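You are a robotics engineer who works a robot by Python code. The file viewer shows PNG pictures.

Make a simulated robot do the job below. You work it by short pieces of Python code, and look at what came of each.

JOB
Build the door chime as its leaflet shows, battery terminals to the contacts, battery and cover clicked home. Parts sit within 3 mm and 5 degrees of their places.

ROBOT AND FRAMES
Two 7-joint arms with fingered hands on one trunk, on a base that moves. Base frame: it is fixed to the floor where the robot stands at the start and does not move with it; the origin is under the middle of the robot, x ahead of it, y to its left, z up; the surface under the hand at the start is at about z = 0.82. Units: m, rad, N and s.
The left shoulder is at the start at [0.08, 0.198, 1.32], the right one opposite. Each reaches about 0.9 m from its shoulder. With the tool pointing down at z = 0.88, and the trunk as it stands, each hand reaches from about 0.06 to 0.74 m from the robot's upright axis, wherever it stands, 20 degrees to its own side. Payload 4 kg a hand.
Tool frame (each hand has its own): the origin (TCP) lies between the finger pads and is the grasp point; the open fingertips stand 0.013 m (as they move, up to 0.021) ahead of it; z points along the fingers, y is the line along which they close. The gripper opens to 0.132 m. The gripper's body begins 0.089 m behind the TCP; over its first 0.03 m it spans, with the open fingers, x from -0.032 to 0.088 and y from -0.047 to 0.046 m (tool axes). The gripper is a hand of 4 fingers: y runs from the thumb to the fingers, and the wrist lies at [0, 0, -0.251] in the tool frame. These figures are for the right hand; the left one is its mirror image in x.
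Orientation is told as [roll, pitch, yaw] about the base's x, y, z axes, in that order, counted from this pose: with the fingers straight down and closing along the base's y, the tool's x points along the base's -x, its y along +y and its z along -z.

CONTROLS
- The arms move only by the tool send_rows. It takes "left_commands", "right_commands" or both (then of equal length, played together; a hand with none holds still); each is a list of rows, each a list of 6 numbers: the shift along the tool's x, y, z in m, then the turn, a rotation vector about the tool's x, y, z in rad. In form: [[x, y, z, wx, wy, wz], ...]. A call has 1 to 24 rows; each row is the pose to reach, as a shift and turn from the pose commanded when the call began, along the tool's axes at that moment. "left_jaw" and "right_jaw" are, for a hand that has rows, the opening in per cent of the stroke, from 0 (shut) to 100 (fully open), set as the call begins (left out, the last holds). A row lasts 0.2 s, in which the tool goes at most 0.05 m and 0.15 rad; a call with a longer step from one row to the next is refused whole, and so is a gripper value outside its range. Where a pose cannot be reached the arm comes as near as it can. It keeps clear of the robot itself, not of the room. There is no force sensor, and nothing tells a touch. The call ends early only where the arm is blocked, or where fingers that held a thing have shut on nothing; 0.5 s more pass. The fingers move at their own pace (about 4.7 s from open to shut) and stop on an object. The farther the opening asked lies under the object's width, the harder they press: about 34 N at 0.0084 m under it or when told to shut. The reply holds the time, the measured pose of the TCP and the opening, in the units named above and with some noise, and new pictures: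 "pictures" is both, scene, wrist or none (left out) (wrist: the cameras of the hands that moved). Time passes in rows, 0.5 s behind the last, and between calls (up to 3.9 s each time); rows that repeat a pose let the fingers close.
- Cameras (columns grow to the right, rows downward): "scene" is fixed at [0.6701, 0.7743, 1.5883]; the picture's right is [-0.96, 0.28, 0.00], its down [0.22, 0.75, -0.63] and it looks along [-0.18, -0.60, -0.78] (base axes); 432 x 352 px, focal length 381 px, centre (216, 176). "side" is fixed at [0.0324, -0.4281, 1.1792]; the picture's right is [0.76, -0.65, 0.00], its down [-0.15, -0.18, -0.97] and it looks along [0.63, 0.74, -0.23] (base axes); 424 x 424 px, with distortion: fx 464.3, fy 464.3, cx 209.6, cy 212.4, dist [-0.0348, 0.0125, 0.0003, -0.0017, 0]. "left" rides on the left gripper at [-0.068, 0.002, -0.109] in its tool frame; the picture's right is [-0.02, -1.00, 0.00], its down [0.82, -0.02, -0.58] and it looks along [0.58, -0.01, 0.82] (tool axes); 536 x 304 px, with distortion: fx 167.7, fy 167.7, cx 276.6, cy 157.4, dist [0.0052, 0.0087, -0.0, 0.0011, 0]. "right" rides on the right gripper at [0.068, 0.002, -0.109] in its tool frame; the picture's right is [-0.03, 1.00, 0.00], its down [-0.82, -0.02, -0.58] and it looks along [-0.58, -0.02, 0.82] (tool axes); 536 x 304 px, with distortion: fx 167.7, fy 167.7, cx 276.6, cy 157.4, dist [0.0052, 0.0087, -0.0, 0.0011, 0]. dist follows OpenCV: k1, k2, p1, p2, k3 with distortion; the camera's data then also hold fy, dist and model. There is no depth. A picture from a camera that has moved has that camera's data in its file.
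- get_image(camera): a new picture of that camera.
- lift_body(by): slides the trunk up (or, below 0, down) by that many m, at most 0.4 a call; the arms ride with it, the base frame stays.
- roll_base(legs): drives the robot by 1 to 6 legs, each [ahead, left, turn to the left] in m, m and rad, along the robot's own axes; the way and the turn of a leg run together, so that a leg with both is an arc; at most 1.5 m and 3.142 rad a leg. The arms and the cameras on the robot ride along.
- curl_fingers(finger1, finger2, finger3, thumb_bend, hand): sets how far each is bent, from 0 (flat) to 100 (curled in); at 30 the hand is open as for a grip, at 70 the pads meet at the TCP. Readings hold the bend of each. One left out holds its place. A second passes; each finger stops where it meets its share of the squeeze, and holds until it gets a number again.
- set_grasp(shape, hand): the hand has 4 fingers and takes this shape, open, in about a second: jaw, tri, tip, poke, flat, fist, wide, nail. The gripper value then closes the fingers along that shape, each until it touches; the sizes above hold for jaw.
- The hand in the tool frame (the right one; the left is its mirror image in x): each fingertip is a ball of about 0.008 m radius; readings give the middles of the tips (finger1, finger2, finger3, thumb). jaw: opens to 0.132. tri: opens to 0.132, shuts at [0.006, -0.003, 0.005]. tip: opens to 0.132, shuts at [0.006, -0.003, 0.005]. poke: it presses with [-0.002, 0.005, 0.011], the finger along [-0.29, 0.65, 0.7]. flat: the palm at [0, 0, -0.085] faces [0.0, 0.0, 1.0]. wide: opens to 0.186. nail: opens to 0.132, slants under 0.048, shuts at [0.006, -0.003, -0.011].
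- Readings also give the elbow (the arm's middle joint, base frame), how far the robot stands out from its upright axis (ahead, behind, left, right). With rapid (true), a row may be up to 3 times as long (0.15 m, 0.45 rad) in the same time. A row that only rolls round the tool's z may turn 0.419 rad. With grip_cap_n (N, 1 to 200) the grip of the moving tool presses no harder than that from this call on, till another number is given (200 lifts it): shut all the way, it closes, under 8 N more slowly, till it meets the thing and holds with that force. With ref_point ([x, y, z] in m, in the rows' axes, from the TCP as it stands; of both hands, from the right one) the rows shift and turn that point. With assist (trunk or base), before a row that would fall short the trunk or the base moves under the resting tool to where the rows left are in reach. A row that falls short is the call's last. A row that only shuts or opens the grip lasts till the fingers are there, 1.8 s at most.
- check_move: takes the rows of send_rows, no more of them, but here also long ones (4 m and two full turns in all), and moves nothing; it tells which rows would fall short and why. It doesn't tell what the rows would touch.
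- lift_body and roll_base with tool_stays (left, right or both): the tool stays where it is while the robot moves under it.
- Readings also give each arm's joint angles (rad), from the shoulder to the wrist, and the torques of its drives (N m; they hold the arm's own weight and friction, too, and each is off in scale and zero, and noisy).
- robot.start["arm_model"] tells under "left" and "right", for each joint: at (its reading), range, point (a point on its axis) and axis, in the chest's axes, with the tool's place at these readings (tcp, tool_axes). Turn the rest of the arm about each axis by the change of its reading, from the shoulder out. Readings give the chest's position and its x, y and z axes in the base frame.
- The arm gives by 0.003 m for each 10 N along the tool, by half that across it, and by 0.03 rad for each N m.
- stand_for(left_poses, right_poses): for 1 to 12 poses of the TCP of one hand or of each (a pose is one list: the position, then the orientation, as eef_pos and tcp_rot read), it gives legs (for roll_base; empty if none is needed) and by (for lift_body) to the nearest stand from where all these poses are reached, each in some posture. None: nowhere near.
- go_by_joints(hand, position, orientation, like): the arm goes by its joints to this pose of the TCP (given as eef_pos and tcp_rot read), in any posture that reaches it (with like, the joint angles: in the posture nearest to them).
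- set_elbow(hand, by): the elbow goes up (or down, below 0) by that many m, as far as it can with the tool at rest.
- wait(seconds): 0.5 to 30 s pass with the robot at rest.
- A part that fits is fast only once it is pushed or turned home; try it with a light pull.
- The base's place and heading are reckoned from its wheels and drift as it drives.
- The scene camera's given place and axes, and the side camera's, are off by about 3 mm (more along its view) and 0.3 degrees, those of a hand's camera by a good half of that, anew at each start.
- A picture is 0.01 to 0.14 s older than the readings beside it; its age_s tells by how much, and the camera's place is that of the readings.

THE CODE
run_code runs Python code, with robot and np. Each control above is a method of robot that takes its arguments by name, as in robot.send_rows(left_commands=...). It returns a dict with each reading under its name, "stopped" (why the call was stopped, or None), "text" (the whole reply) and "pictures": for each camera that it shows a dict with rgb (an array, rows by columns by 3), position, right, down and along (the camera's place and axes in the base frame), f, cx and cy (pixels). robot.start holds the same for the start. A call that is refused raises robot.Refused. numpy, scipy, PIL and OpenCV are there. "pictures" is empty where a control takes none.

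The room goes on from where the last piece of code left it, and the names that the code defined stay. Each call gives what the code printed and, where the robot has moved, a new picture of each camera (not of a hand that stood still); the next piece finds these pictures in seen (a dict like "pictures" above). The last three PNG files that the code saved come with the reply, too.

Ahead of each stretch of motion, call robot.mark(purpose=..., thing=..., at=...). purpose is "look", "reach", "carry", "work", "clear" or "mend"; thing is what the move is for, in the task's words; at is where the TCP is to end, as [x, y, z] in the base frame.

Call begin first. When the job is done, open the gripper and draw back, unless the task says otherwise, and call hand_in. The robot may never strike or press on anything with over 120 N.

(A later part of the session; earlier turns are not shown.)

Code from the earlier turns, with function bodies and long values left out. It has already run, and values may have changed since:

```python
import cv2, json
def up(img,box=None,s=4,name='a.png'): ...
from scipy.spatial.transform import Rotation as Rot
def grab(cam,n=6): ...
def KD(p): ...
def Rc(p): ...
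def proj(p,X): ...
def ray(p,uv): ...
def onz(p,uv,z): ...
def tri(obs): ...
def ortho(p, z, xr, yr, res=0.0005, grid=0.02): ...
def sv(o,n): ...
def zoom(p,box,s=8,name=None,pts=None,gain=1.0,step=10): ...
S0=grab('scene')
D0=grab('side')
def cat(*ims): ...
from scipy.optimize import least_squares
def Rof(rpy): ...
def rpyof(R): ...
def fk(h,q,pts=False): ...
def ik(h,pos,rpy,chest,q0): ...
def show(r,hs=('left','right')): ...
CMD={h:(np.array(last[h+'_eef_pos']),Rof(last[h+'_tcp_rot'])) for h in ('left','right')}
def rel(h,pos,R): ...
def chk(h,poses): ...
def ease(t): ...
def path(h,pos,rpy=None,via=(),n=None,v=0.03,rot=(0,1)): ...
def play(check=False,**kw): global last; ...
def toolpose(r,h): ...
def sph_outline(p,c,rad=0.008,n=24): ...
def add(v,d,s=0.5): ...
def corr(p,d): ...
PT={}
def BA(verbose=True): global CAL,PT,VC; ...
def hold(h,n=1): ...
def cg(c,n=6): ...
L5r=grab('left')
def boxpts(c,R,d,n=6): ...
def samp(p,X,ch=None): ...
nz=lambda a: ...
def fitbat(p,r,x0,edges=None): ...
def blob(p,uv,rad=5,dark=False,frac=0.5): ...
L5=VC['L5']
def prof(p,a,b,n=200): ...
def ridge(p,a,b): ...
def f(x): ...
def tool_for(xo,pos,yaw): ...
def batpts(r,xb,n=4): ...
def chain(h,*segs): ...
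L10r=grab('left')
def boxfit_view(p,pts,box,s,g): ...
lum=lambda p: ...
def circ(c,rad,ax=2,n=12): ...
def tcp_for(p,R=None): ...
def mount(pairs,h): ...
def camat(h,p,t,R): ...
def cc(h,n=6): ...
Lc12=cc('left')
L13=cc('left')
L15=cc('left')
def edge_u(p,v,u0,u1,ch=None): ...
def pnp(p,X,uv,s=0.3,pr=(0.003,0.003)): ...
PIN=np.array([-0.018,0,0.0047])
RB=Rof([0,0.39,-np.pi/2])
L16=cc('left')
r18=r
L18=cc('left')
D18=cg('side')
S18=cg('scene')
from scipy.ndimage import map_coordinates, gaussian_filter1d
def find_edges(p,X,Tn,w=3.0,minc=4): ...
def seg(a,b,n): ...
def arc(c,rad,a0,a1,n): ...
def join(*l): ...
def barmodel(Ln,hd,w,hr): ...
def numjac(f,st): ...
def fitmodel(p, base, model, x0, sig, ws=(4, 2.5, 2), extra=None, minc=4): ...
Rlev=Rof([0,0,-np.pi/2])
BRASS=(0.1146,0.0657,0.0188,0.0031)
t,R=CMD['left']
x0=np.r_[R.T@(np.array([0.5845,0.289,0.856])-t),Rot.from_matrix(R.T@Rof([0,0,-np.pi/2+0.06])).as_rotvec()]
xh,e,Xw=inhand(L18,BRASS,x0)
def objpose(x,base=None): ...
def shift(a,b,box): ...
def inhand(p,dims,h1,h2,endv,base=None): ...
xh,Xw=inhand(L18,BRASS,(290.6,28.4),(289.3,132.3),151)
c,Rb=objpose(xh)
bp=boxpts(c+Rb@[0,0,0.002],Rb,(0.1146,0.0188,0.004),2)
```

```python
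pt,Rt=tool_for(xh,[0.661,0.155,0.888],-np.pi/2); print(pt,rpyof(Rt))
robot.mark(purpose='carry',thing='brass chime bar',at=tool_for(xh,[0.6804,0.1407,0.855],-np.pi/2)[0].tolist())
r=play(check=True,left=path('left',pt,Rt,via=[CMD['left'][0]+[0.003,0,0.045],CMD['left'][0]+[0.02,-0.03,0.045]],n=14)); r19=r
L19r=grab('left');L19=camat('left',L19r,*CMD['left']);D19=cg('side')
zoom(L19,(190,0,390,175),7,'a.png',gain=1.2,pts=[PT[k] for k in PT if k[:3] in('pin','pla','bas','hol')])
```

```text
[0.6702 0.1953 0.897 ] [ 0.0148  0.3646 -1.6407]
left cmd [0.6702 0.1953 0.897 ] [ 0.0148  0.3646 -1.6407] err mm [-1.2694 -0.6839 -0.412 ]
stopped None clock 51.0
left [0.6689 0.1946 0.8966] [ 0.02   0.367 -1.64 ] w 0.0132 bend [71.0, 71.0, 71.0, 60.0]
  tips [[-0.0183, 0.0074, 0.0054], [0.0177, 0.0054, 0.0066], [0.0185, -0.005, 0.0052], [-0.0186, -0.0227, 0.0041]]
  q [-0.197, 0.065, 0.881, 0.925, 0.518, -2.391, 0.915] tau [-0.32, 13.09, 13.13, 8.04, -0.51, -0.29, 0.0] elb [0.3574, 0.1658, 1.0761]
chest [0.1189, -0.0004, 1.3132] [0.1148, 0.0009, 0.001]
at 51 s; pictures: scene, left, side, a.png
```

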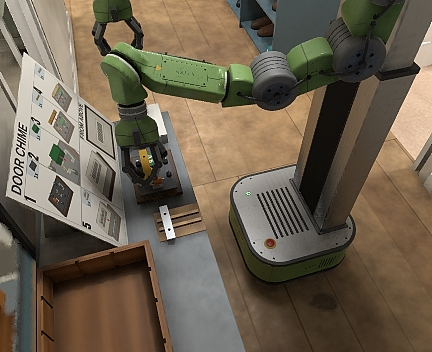

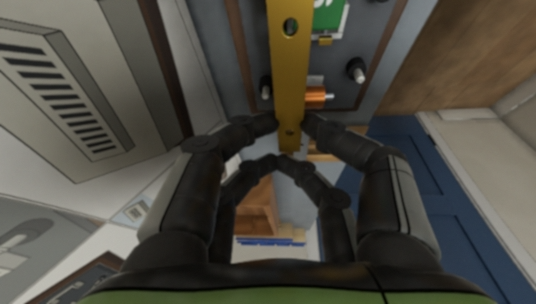

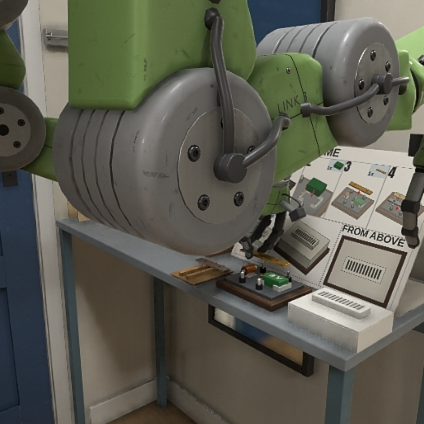

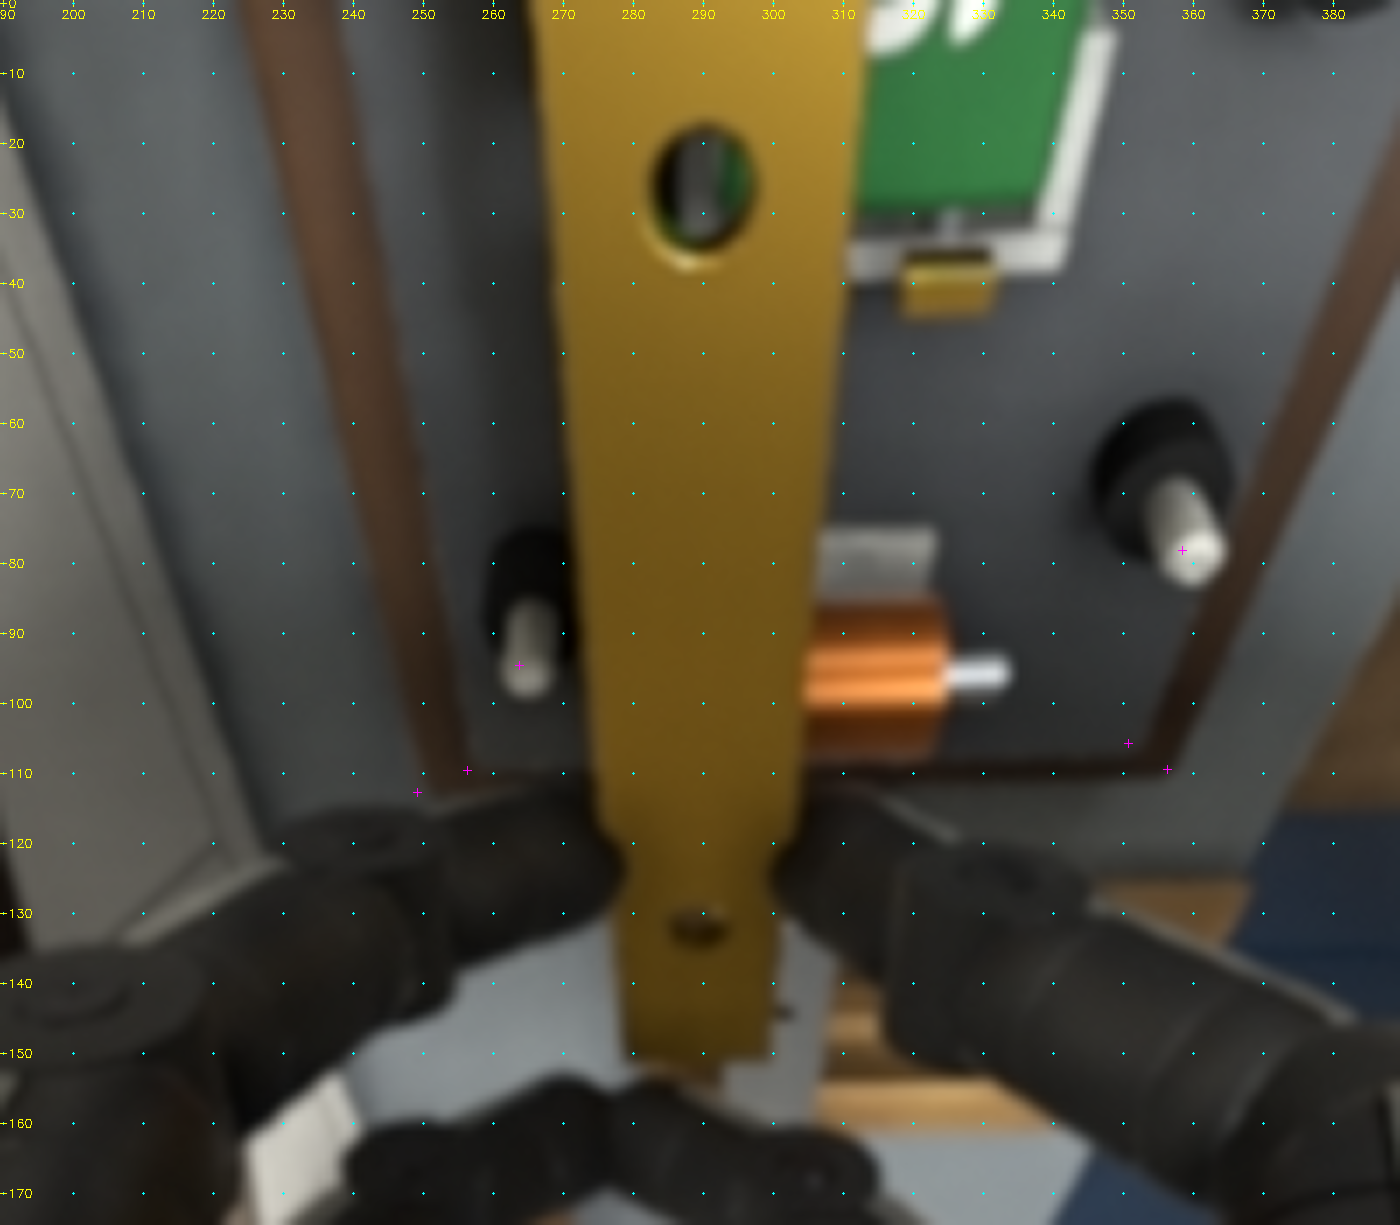

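```python
xh,Xw=inhand(L19,BRASS,(289.5,27.9),(289.2,132.2),151.1)
d1=onz(L19,(264.7,95.7),0.861)-PT['pin_fl']; d2=onz(L19,(360,78.8),0.861)-PT['pin_nl']; print(d1,d2)
d=(d1+d2)/2
tgt=np.array([0.6804+d[0],0.1407+d[1]*0.5,0.8705])
pt,Rt=tool_for(xh,tgt,-np.pi/2)
r=play(check=True,left=path('left',pt,Rt,via=[pt+[0,0,0.014]],n=6)); r20=r
L20=cc('left');D20=cg('side');R20=cg('right')
mk=[PT[k] for k in PT if k[:3] in('pin','pla','bas','hol')]
zoom(L20,(220,0,440,175),6,'a.png',gain=1.3,pts=mk)
sv(cat(zoom(D20,(240,245,305,300),13,gain=1.8),zoom(R20,(250,185,310,240),11,gain=1.6)),'b.png')
```

```text
bar [0.6612 0.1547 0.8891] [ 0.1425  0.009  -1.5669] rms 0.34260327166281757 pinch in bar [0.025  0.0075 0.0047]
[-0.0005  0.0016 -0.0008] [-0.0018  0.0013 -0.0013]
left cmd [0.6894 0.1821 0.8767] [-0.1354  0.3415 -1.6959] err mm [-0.375  -0.7638 -1.1853]
stopped None clock 52.6
left [0.689  0.1813 0.8755] [-0.137  0.341 -1.698] w 0.0132 bend [71.0, 71.0, 71.0, 60.0]
  tips [[-0.0183, 0.0074, 0.0054], [0.0177, 0.0054, 0.0066], [0.0185, -0.005, 0.0052], [-0.0186, -0.0227, 0.0041]]
  q [-0.197, 0.326, 0.724, 0.667, 0.55, -2.377, 0.911] tau [-0.41, 15.53, 13.07, 7.91, -0.55, -0.26, -0.04] elb [0.4058, 0.1555, 1.103]
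chest [0.1192, -0.0005, 1.3132] [0.1148, 0.0009, 0.001]
at 53 s; pictures: scene, left, side, a.png, b.png
```

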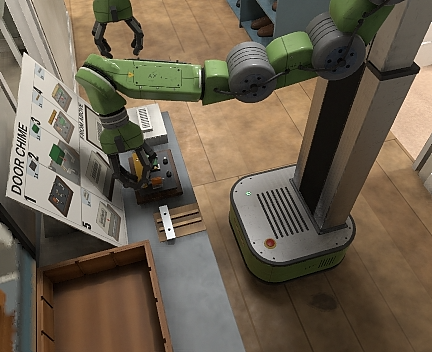

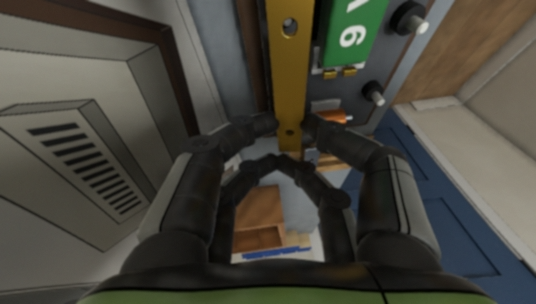

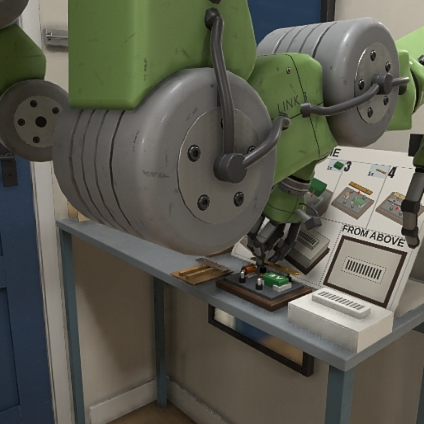

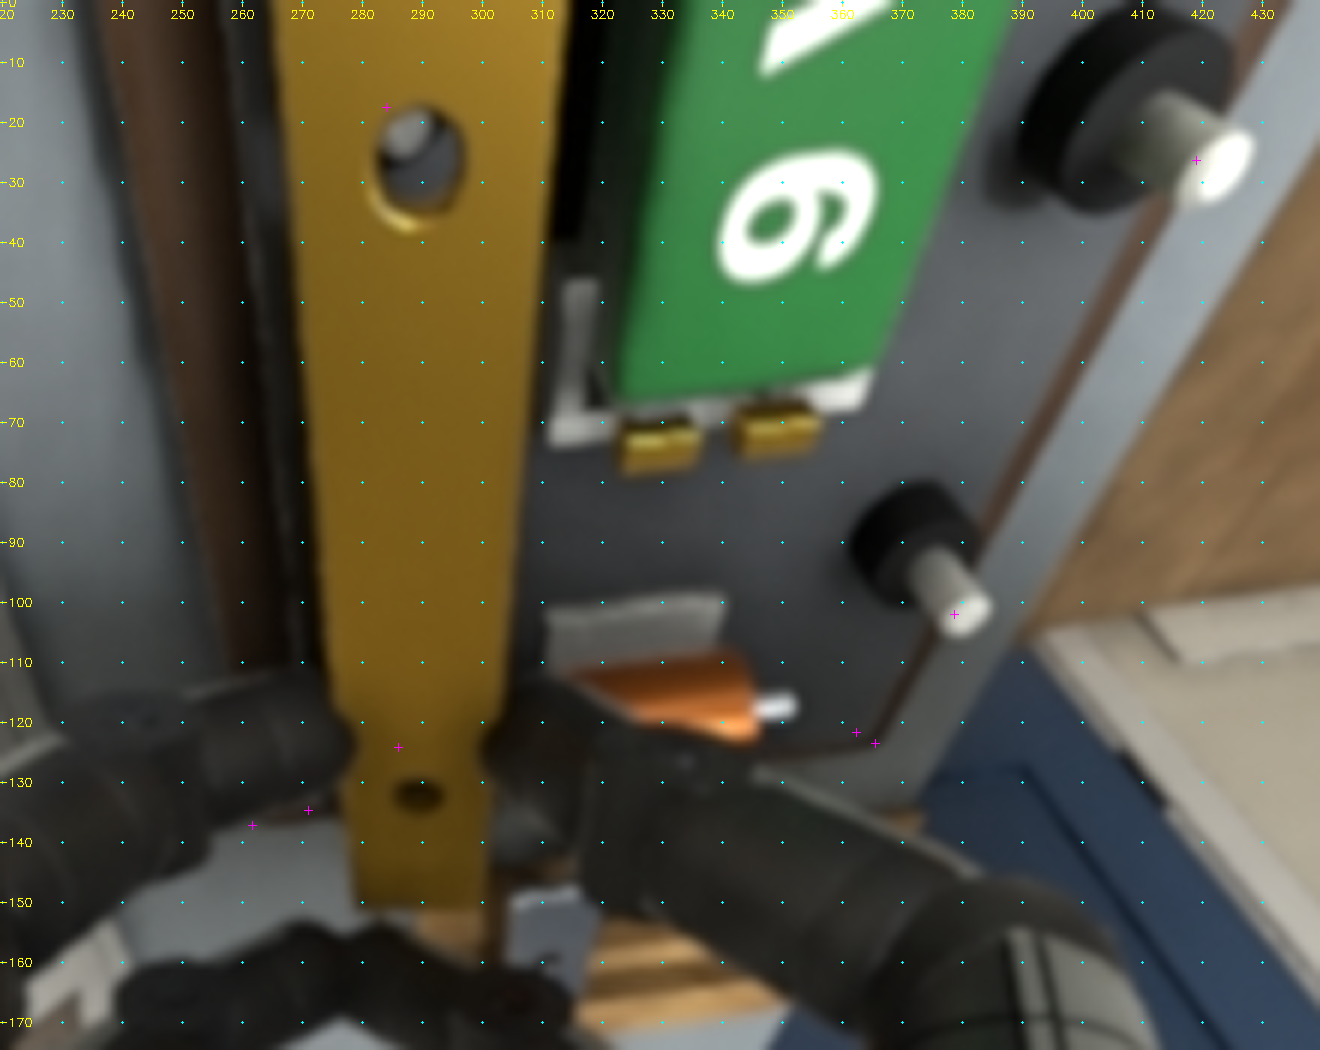

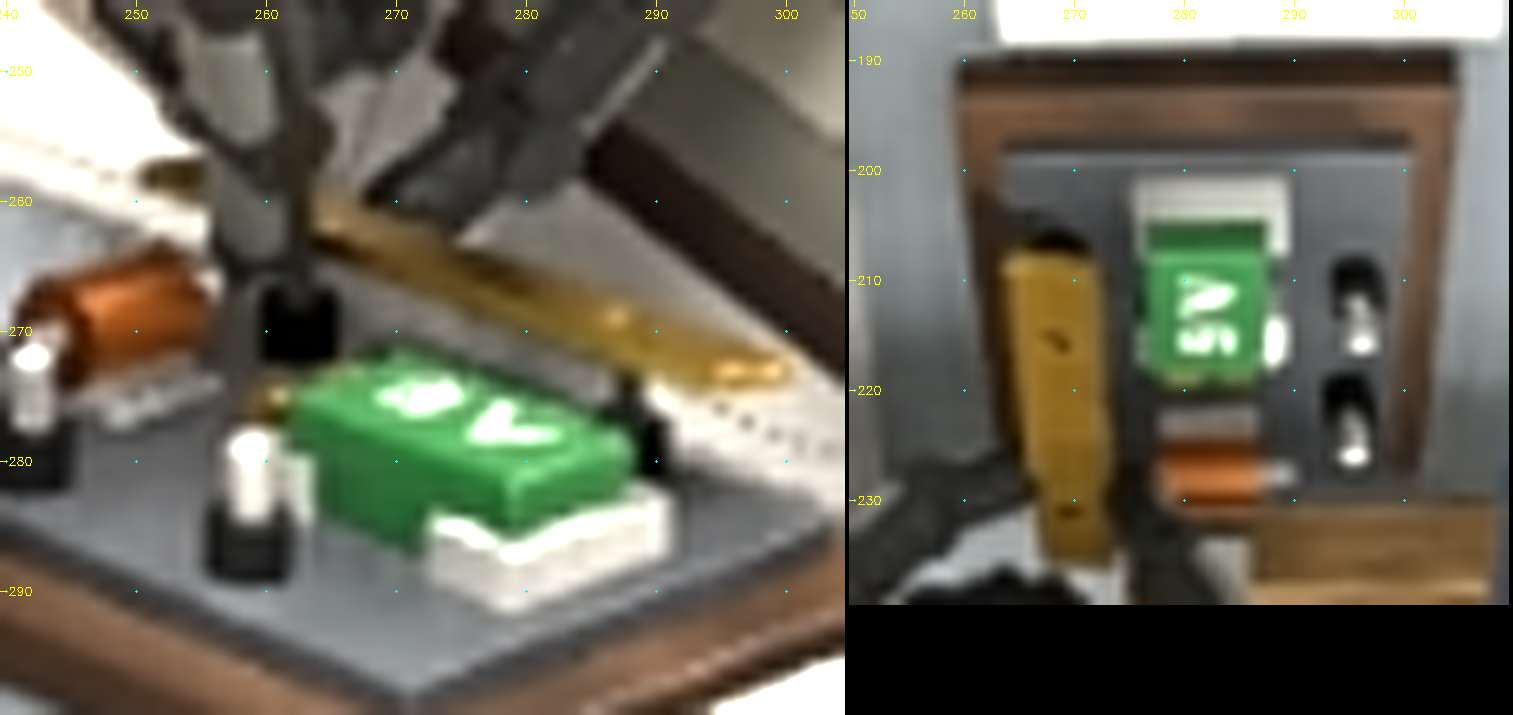

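```python
def fitmodel(p,base,model,x0,sig,ws=(4,2.5,2),extra=None,minc=4):
    t,R=base; x=np.array(x0,float); x0=x.copy(); sig=np.array(sig,float)
    def W(x):
        X,Tn=model(*x[6:]); Rb=R@Rot.from_rotvec(x[3:6]).as_matrix(); return t+R@x[:3]+X@Rb.T,Tn@Rb.T
    for w in ws:
        idx,uv,nv=find_edges(p,*W(x),w,minc); wt=np.ones(len(idx))
        res=lambda x:((proj(p,W(x)[0][idx])-uv)*nv).sum(1)
        for it in range(4):
            f=lambda x:np.r_[res(x)*wt/0.5,(x-x0)/sig,extra(x) if extra else []]
            J=numjac(f,[1e-5]*len(x))(x); x=x-np.linalg.lstsq(J*sig,f(x),rcond=None)[0]*sig
            wt=1/np.sqrt(1+(res(x)/0.4)**2)
    return x,np.median(np.abs(res(x))),W(x)[0]
for p,b,h in ((L18,toolpose(r18,'left'),((290.6,28.4),(289.3,132.3),151)),(L19,toolpose(r19,'left'),((289.5,27.9),(289.2,132.2),151.1)),(L20,None,((289.2,27.9),(289.2,132.2),151.1))):
    bs=(np.zeros(3),RB); xh,Xw=inhand(camat('left',p,*bs),BRASS,*h,base=bs); print(xh)
print('leaflet shift',shift(S0,cg('scene'),(5,170,90,235)))
sv(cat(zoom(L20,(272,8,306,46),20,gain=1.5,pts=None),zoom(L20,(385,0,435,45),16,gain=1.0)),'a.png')
sv(cat(zoom(L20,(355,75,395,112),16,gain=1.2),zoom(L19,(340,52,375,90),16,gain=1.2),zoom(L19,(252,70,278,105),16,gain=2)),'b.png')
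sv(cat(zoom(L5,(228,54,254,80),22,gain=0.9),zoom(L5,(302,68,328,94),22,gain=0.9)),'c.png')
```

```text
bar [-0.0063 -0.0405 -0.0099] [-0.0124  0.0251 -1.4943] rms 0.24168330590658227 pinch in bar [0.0246 0.0082 0.0023]
[-0.0412 -0.0063 -0.0062  0.0281 -0.3652 -0.073 ]
bar [-0.006  -0.0405 -0.0099] [ 0.0062  0.0321 -1.4924] rms 0.22713086403648935 pinch in bar [0.0246 0.0079 0.0026]
[-0.0412 -0.006  -0.0062  0.0104 -0.3575 -0.0782]
bar [-0.0059 -0.0405 -0.0095] [-0.0084  0.0214 -1.4884] rms 0.17985627240533802 pinch in bar [0.0246 0.008  0.0027]
[-0.0411 -0.0059 -0.0066  0.0253 -0.3688 -0.0795]
leaflet shift [-0.0023  0.006 ]
at 53 s; pictures: a.png, b.png, c.png
```

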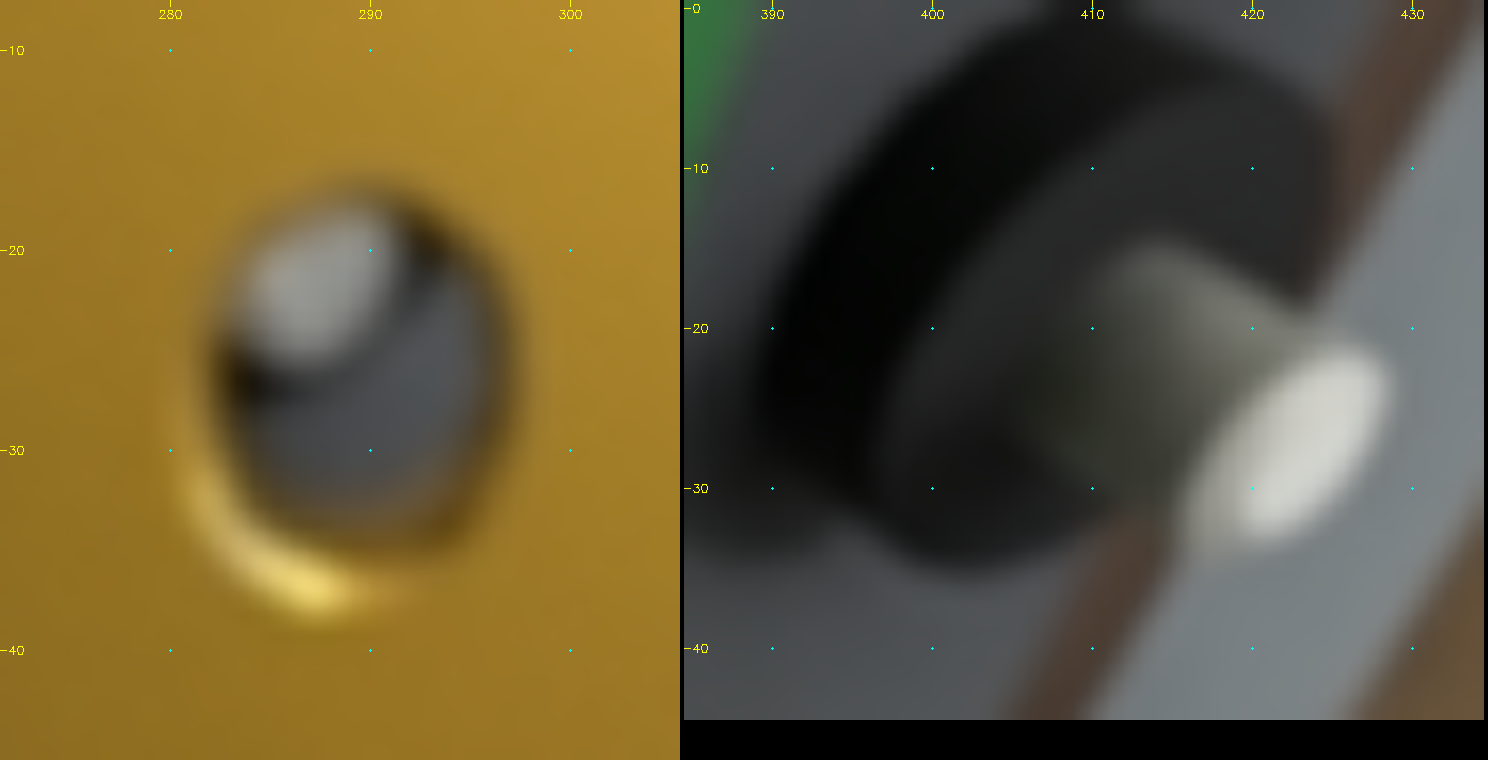

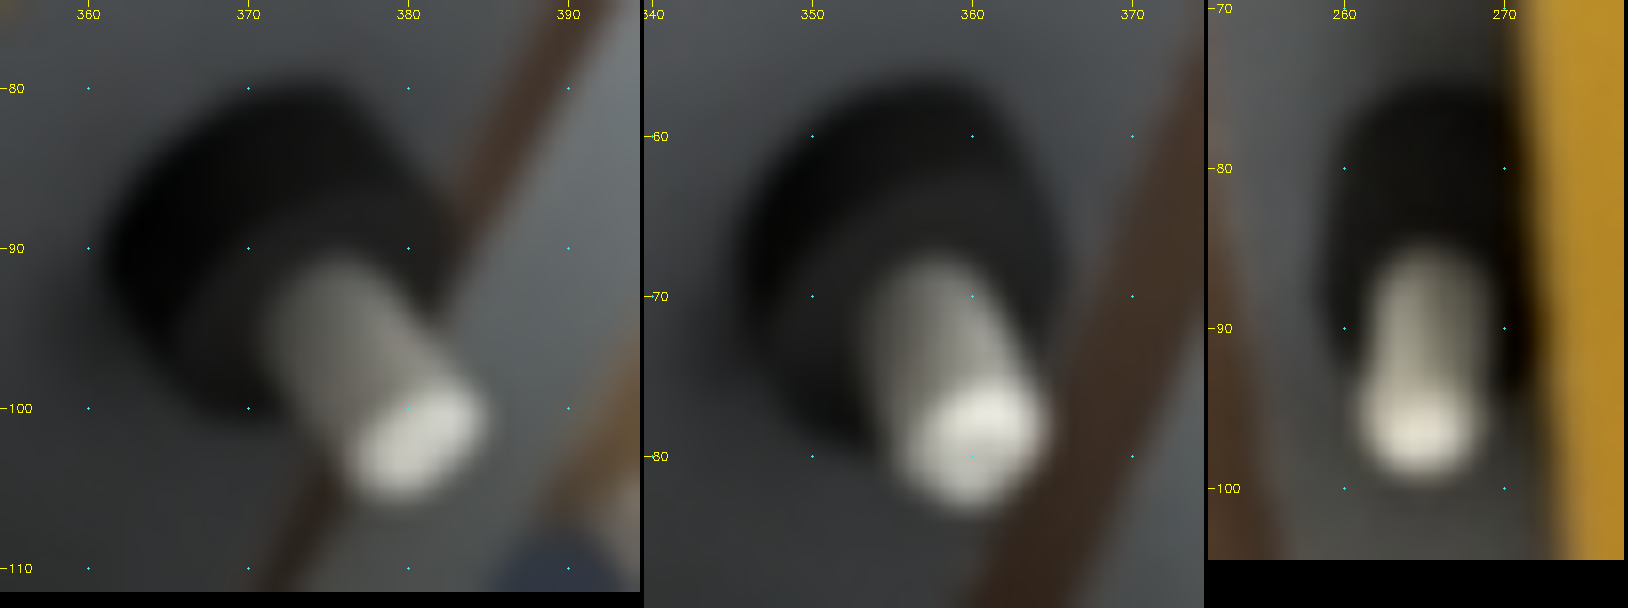

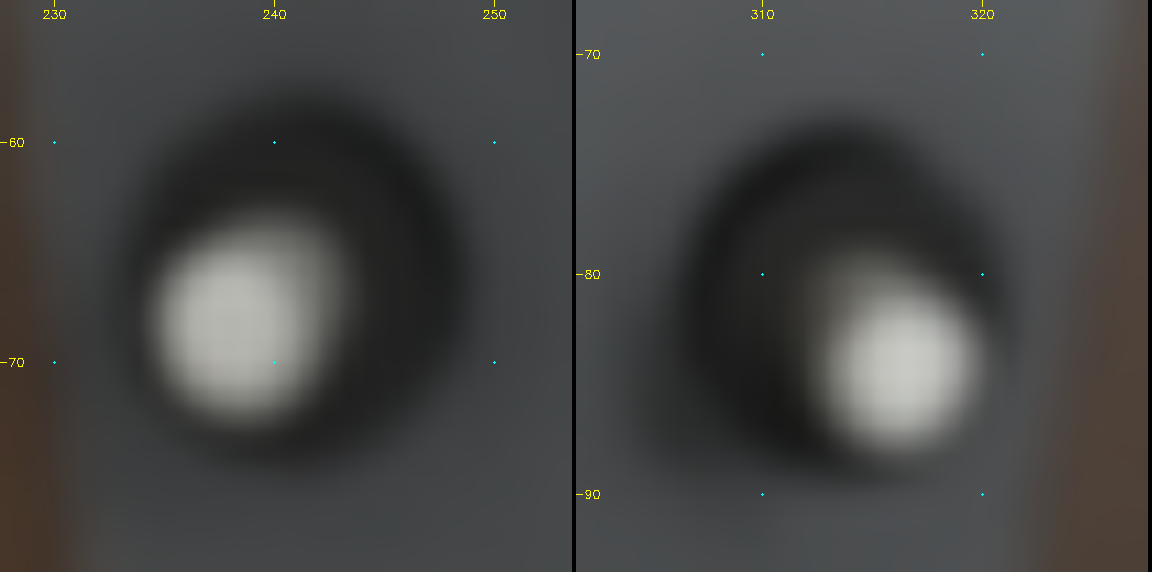

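```python
L5c=camat('left',L5r,np.array([0.646,0.155,0.912]),Rlev); L10c=camat('left',L10r,np.array([0.6463,0.1115,0.88]),Rlev)
PO=[(L5c,dict(fr=(238.2,68.7),nr=(316.5,84.3),fl=(244.7,137.7))),(L10c,dict(nr=(315.2,145),nl=(309,181.9),fl=(244,188.3))),(L19,dict(nl=(360.3,78.6),fl=(264.8,96.2))),(L20,dict(nr=(423.6,27.3),nl=(380.8,101.8),fr=(287.2,20.3)))]
for z in (0.862,0.8635):
    for p,o in PO: print(z,{k:np.round(onz(p,uv,z)[:2]*1000,1).tolist() for k,uv in o.items()})
def pins(x,a=0.034,b1=0.0328,b2=0.022):
    c,s=np.cos(x[3]),np.sin(x[3]); return {k:np.array([x[0]+c*u-s*v,x[1]+s*u+c*v,x[2]]) for k,(u,v) in dict(fr=(a,-b1),fl=(a,b1),nr=(-a,-b2),nl=(-a,b2)).items()}
def fitpins(p,o,x0=(0.6458,0.1412,0.8625,0),sig=(0.003,0.003,0.0012,0.01)):
    f=lambda x:np.r_[np.concatenate([(proj(p,pins(x)[k])[0]-uv)/0.4 for k,uv in o.items()]),(x-x0)/np.array(sig)]
    s=least_squares(f,x0,x_scale=sig); return s.x,s.fun[:-4]*0.4
for p,o in PO: print(*fitpins(p,o))
```

```text
0.862 {'fr': [680.1, 108.6], 'nr': [612.0, 119.4], 'fl': [680.3, 174.5]}
0.862 {'nr': [612.6, 119.3], 'nl': [612.1, 163.6], 'fl': [680.1, 174.6]}
0.862 {'nl': [611.1, 163.3], 'fl': [679.6, 174.8]}
0.862 {'nr': [609.9, 119.1], 'nl': [610.6, 163.2], 'fr': [679.1, 109.0]}
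0.8635 {'fr': [679.8, 108.4], 'nr': [612.3, 119.1], 'fl': [680.0, 173.6]}
0.8635 {'nr': [613.0, 118.4], 'nl': [612.6, 162.2], 'fl': [679.8, 173.0]}
0.8635 {'nl': [611.8, 162.4], 'fl': [679.4, 173.7]}
0.8635 {'nr': [611.3, 118.5], 'nl': [612.0, 161.9], 'fr': [679.3, 108.5]}
[ 0.6461  0.1414  0.8624 -0.0005] [-0.1067 -0.0337  0.0277  0.0757  0.1076 -0.0471]
[0.6464 0.1415 0.8622 0.0053] [ 0.1672  0.0994 -0.0708 -0.1319 -0.1182  0.0341]
[0.6457 0.1411 0.8628 0.0062] [-0.0226  0.1019  0.025  -0.138 ]
[0.6449 0.141  0.863  0.0092] [-0.5971  0.1389  0.8973  0.3016 -0.01   -0.3457]
at 53 s; pictures: none, as the robot has not moved
```

```python
xh=np.array([-0.0412,-0.0059,-0.0064,0.02,-0.364,-0.079])
tgt=np.array([0.6794,0.1412,0.8688]); yw=-np.pi/2+0.003
pt,Rt=tool_for(xh,tgt,yw); print(pt,rpyof(Rt))
r=play(check=True,left=path('left',pt,Rt,n=4)); r21=r
L21=cc('left');D21=cg('side');R21=cg('right')
mk=list(pins([0.6454,0.1411,0.8628,0.004]).values())
zoom(L21,(220,0,440,175),6,'a.png',gain=1.3,pts=mk)
c,Rb=objpose(xh);bp=boxpts(c+Rb@[0,0,0.002],Rb,(0.1146,0.0188,0.004),2)
sv(cat(zoom(D21,(240,245,305,300),13,gain=1.8,pts=np.vstack([bp,mk])),zoom(R21,(250,185,310,240),11,gain=1.6)),'b.png')
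h1=c+Rb@[-BRASS[1]/2,0,0]
sv(cat(zoom(L21,(272,8,306,46),20,gain=1.5),zoom(L21,(272,8,306,46),20,gain=1.5,pts=np.vstack([circ(h1,0.0032),circ([h1[0],h1[1],0.8622],0.0025)]))),'c.png')
```

```text
[0.6884 0.1814 0.8775] [ 0.0057  0.3644 -1.6466]
left cmd [0.6884 0.1814 0.8775] [ 0.0057  0.3644 -1.6466] err mm [-0.7077 -1.5966 -0.5354]
stopped None clock 53.7
left [0.6877 0.1798 0.877 ] [ 0.006  0.365 -1.65 ] w 0.0132 bend [71.0, 71.0, 71.0, 60.0]
  tips [[-0.0183, 0.0074, 0.0054], [0.0177, 0.0054, 0.0066], [0.0185, -0.005, 0.0052], [-0.0186, -0.0227, 0.0041]]
  q [-0.213, 0.182, 0.778, 0.833, 0.463, -2.293, 0.883] tau [-0.83, 14.94, 12.68, 7.83, -0.6, -0.22, -0.02] elb [0.3765, 0.1577, 1.0847]
chest [0.1189, -0.0005, 1.3132] [0.1148, 0.0009, 0.001]
at 54 s; pictures: scene, left, side, a.png, b.png, c.png
```

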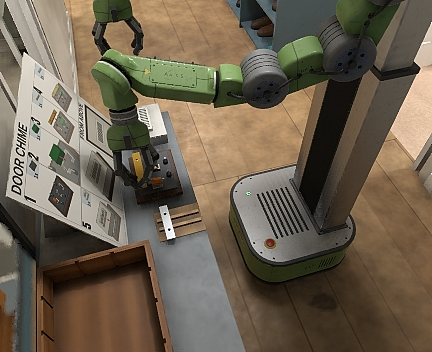

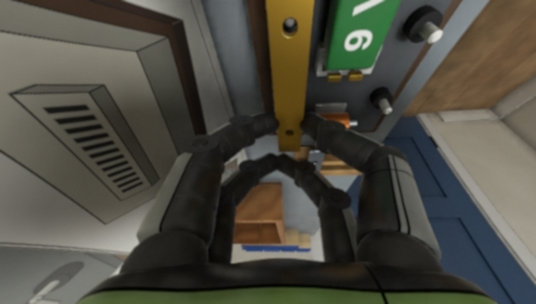

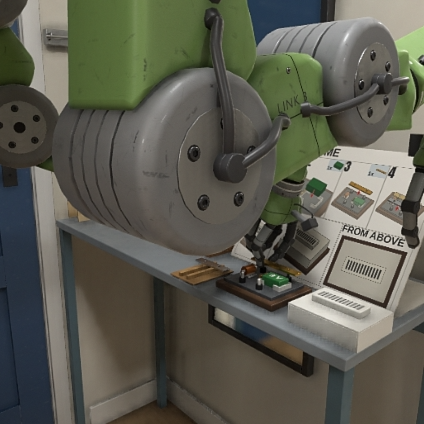

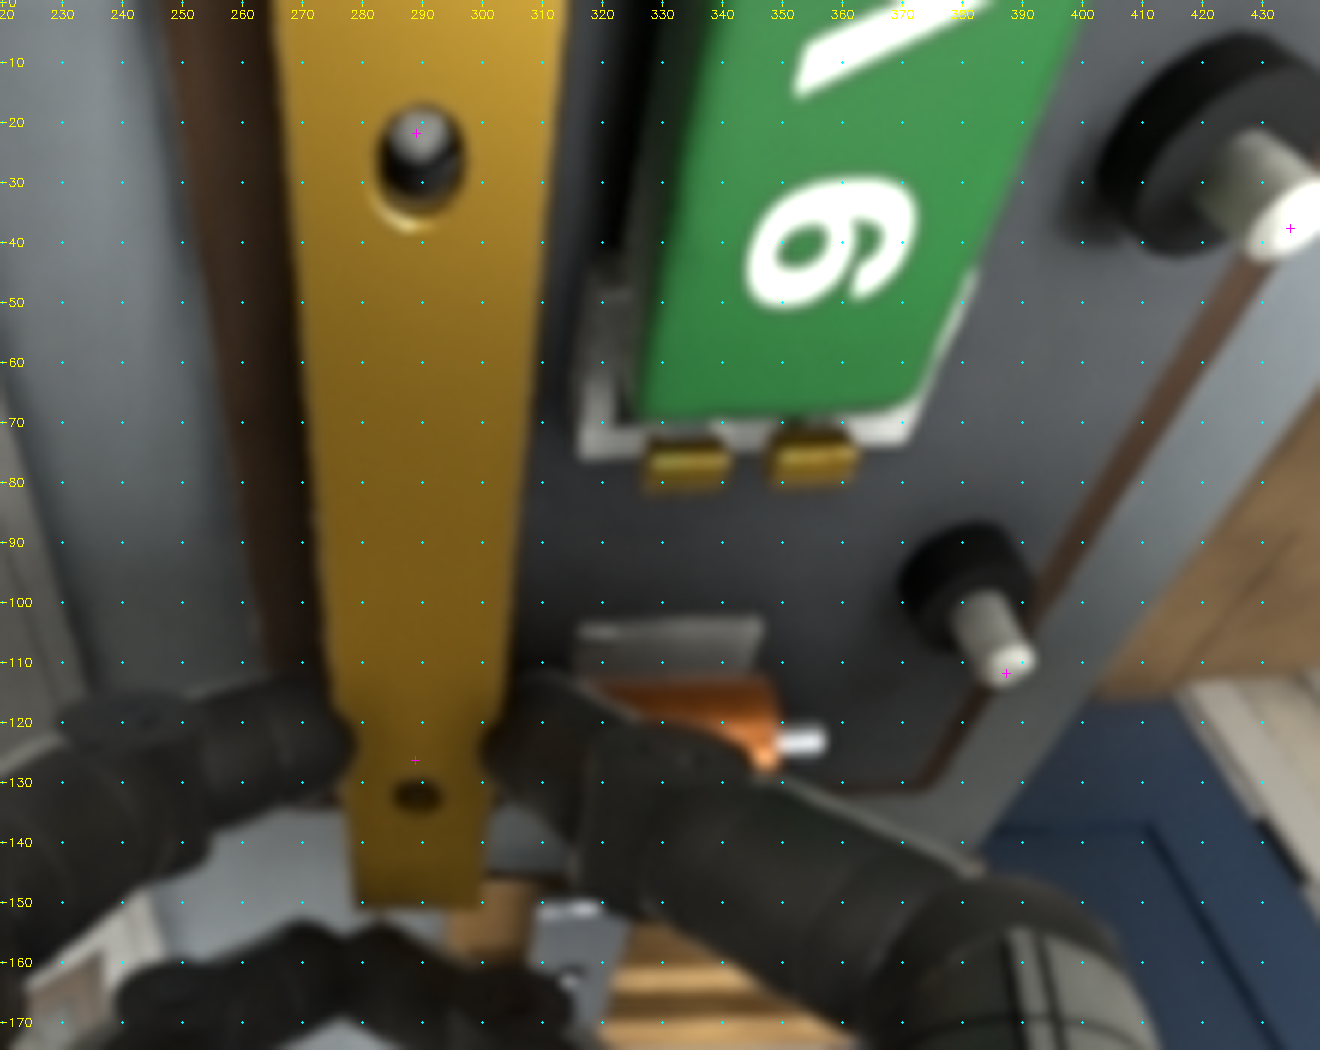

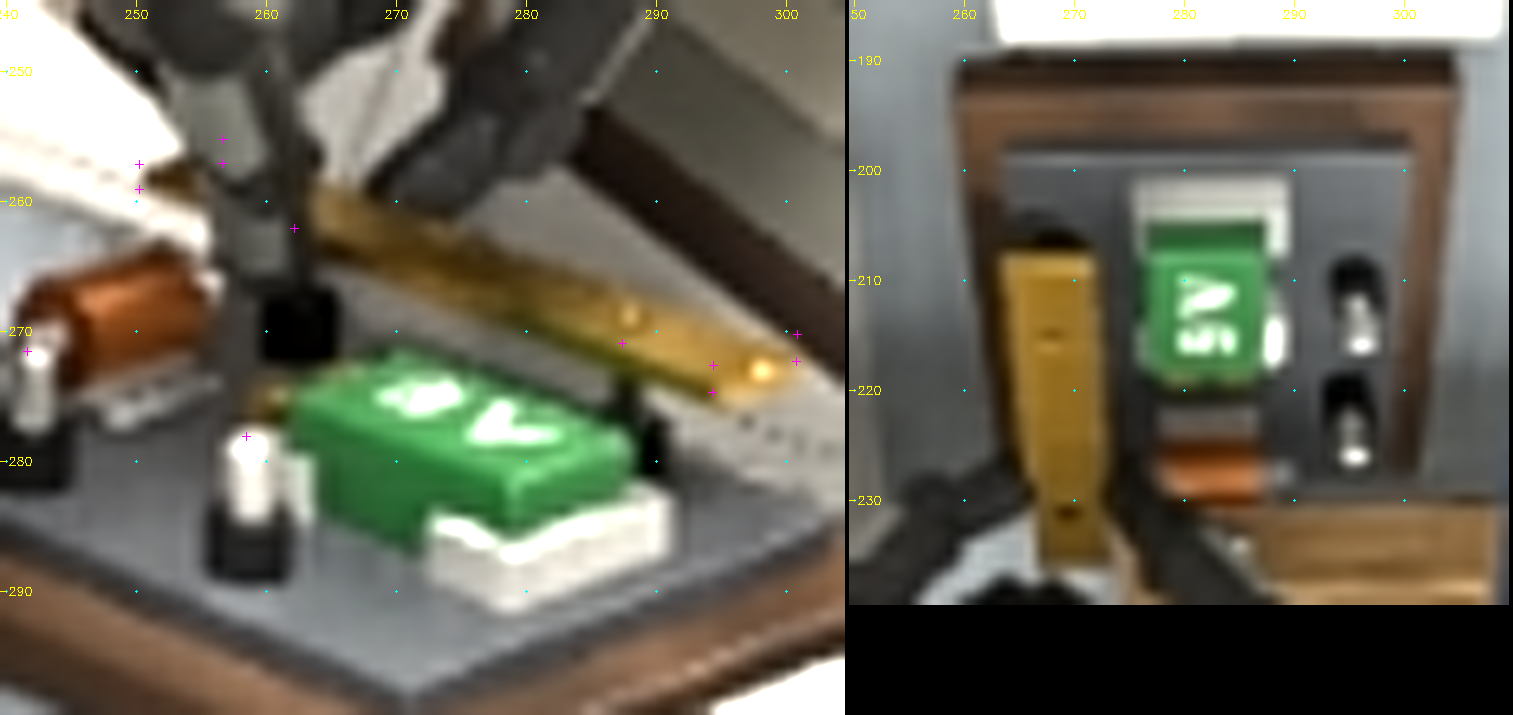

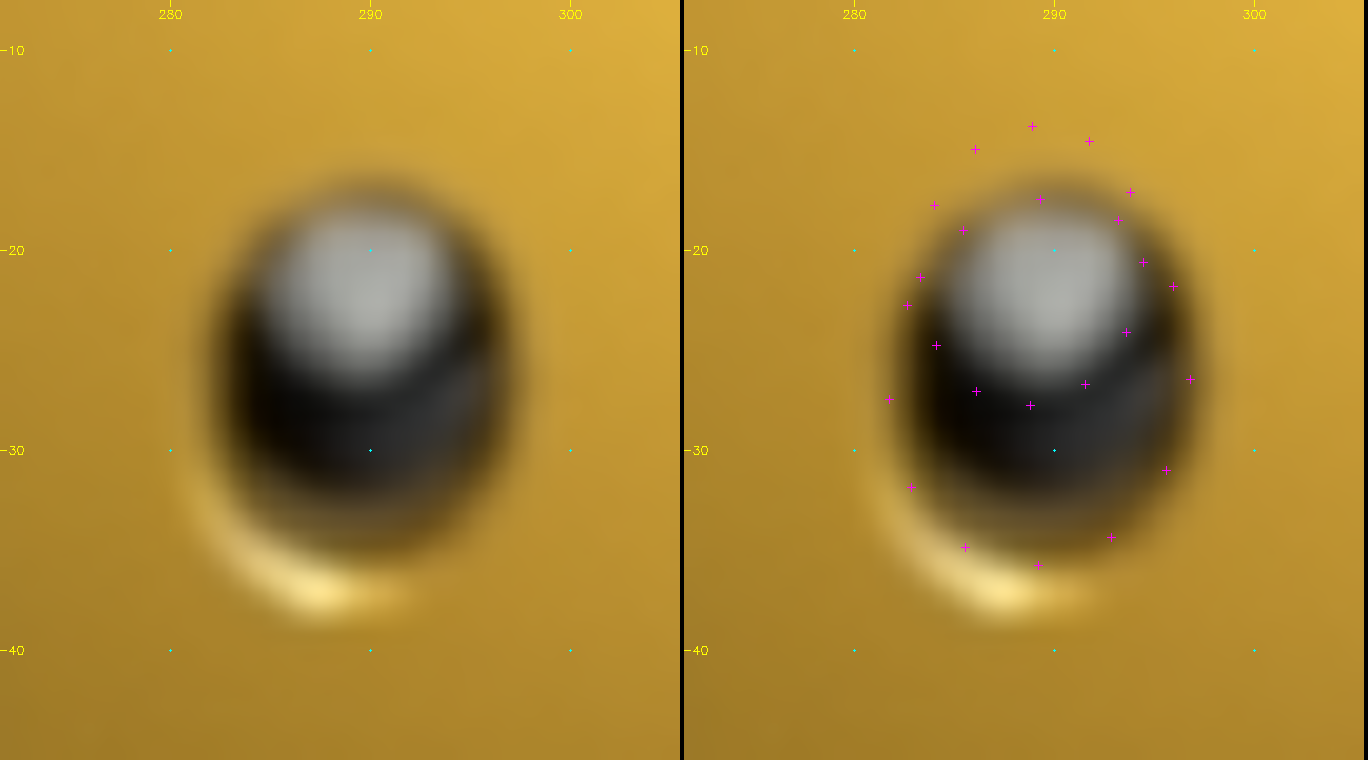

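```python
def linefit(p,a,b,n=20,w=3,minc=2):
    X,Tn=seg(a,b,n); idx,uv,nv=find_edges(p,X,Tn,w,minc); Q=np.array([onz(p,q,a[2]) for q in uv])
    al=1 if abs(a[1]-b[1])>abs(a[0]-b[0]) else 0; m=(a[al]+b[al])/2; k=np.ones(len(Q),bool)
    for i in range(3):
        co=np.polyfit(Q[k,al]-m,Q[k,1-al],1); e=Q[:,1-al]-np.polyval(co,Q[:,al]-m); k=np.abs(e)<max(2.5*np.median(np.abs(e)),1e-4)
    return 'at %.4f yaw %.4f n %d rms %.2f mm'%(co[1],-co[0] if al else co[0],k.sum(),e[k].std()*1000)
print('base far',linefit(L21,[0.7022,0.105,0.834],[0.7022,0.185,0.834]))
print('bar l',linefit(L21,[0.6888,0.102,0.8688],[0.6888,0.155,0.8688]),'bar r',linefit(L21,[0.67,0.102,0.8688],[0.67,0.155,0.8688]))
print('bat',linefit(L21,[0.6325,0.104,0.859],[0.6325,0.122,0.859]))
print('foot',linefit(L21,[0.636,0.1705,0.842],[0.656,0.1705,0.842]))
o=dict(fr=(289.7,20.6),nr=blob(L21,(436,36),9,frac=0.85),nl=blob(L21,(388.5,110),6,frac=0.8)); print(o,*fitpins(L21,o))
print('L5 base far',linefit(L5c,[0.7022,0.07,0.834],[0.7022,0.145,0.834]),'plate near',linefit(L5c,[0.601,0.08,0.842],[0.601,0.15,0.842]),'plate r',linefit(L5c,[0.603,0.078,0.842],[0.69,0.078,0.842]))
print('L19 base far',linefit(L19,[0.7022,0.125,0.834],[0.7022,0.205,0.834]),'plate near',linefit(L19,[0.600,0.125,0.842],[0.600,0.2,0.842]))
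print('L21 base near',linefit(L21,[0.5895,0.125,0.834],[0.5895,0.21,0.834]))
```

```text
base far at 0.7017 yaw 0.0169 n 14 rms 0.17 mm
bar l at 0.6890 yaw -0.0051 n 16 rms 0.04 mm bar r at 0.6699 yaw 0.0086 n 17 rms 0.04 mm
bat at 0.6324 yaw -0.0017 n 16 rms 0.04 mm
foot at 0.1699 yaw 0.0117 n 20 rms 0.13 mm
{'fr': (289.7, 20.6), 'nr': (np.float64(437.8224071435741), np.float64(34.12000961384645)), 'nl': (np.float64(389.09093231266115), np.float64(109.24085790801223))} [0.6445 0.1403 0.8623 0.0166] [ 0.1233 -0.2729 -0.435  -0.1349  0.4623  0.6319]
L5 base far at 0.7029 yaw 0.0021 n 15 rms 0.08 mm plate near at 0.6006 yaw 0.0069 n 15 rms 0.05 mm plate r at 0.0791 yaw -0.0114 n 15 rms 0.06 mm
L19 base far at 0.7019 yaw 0.0067 n 16 rms 0.09 mm plate near at 0.5990 yaw 0.0008 n 13 rms 0.11 mm
L21 base near at 0.5889 yaw -0.0106 n 12 rms 0.05 mm
at 54 s; pictures: none, as the robot has not moved
```

```python
yw=-np.pi/2+0.009; tgt=np.array([0.679,0.1409,0.861])
pt,Rt=tool_for(xh,tgt,yw)
r=play(left=path('left',pt,Rt,via=[pt+[0,0,0.007]],n=6,rot=(0,0.4))); r22=r
L22=cc('left');D22=cg('side');R22=cg('right')
zoom(L22,(220,0,440,175),6,'a.png',gain=1.3,pts=mk)
c,Rb=objpose(xh);bp=boxpts(c+Rb@[0,0,0.002],Rb,(0.1146,0.0188,0.004),2)
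sv(cat(zoom(D22,(240,245,305,300),13,gain=1.8,pts=np.vstack([bp,mk])),zoom(R22,(250,185,310,240),11,gain=1.6)),'b.png')
```

```text
left cmd [0.6878 0.1811 0.8697] [ 0.0057  0.3644 -1.6406] err mm [-0.1664 -0.7499  0.2646]
stopped None clock 55.2
left [0.6876 0.1804 0.87  ] [ 0.004  0.364 -1.641] w 0.0131 bend [70.0, 71.0, 71.0, 60.0]
  tips [[-0.0183, 0.0074, 0.0054], [0.0177, 0.0054, 0.0066], [0.0185, -0.005, 0.0052], [-0.0186, -0.0227, 0.0041]]
  q [-0.215, 0.187, 0.761, 0.826, 0.449, -2.272, 0.885] tau [-0.43, 14.6, 12.59, 7.47, -0.7, -0.35, -0.03] elb [0.3797, 0.155, 1.0762]
chest [0.1191, -0.0007, 1.3132] [0.1148, 0.0009, 0.001]
at 55 s; pictures: scene, left, side, a.png, b.png
```

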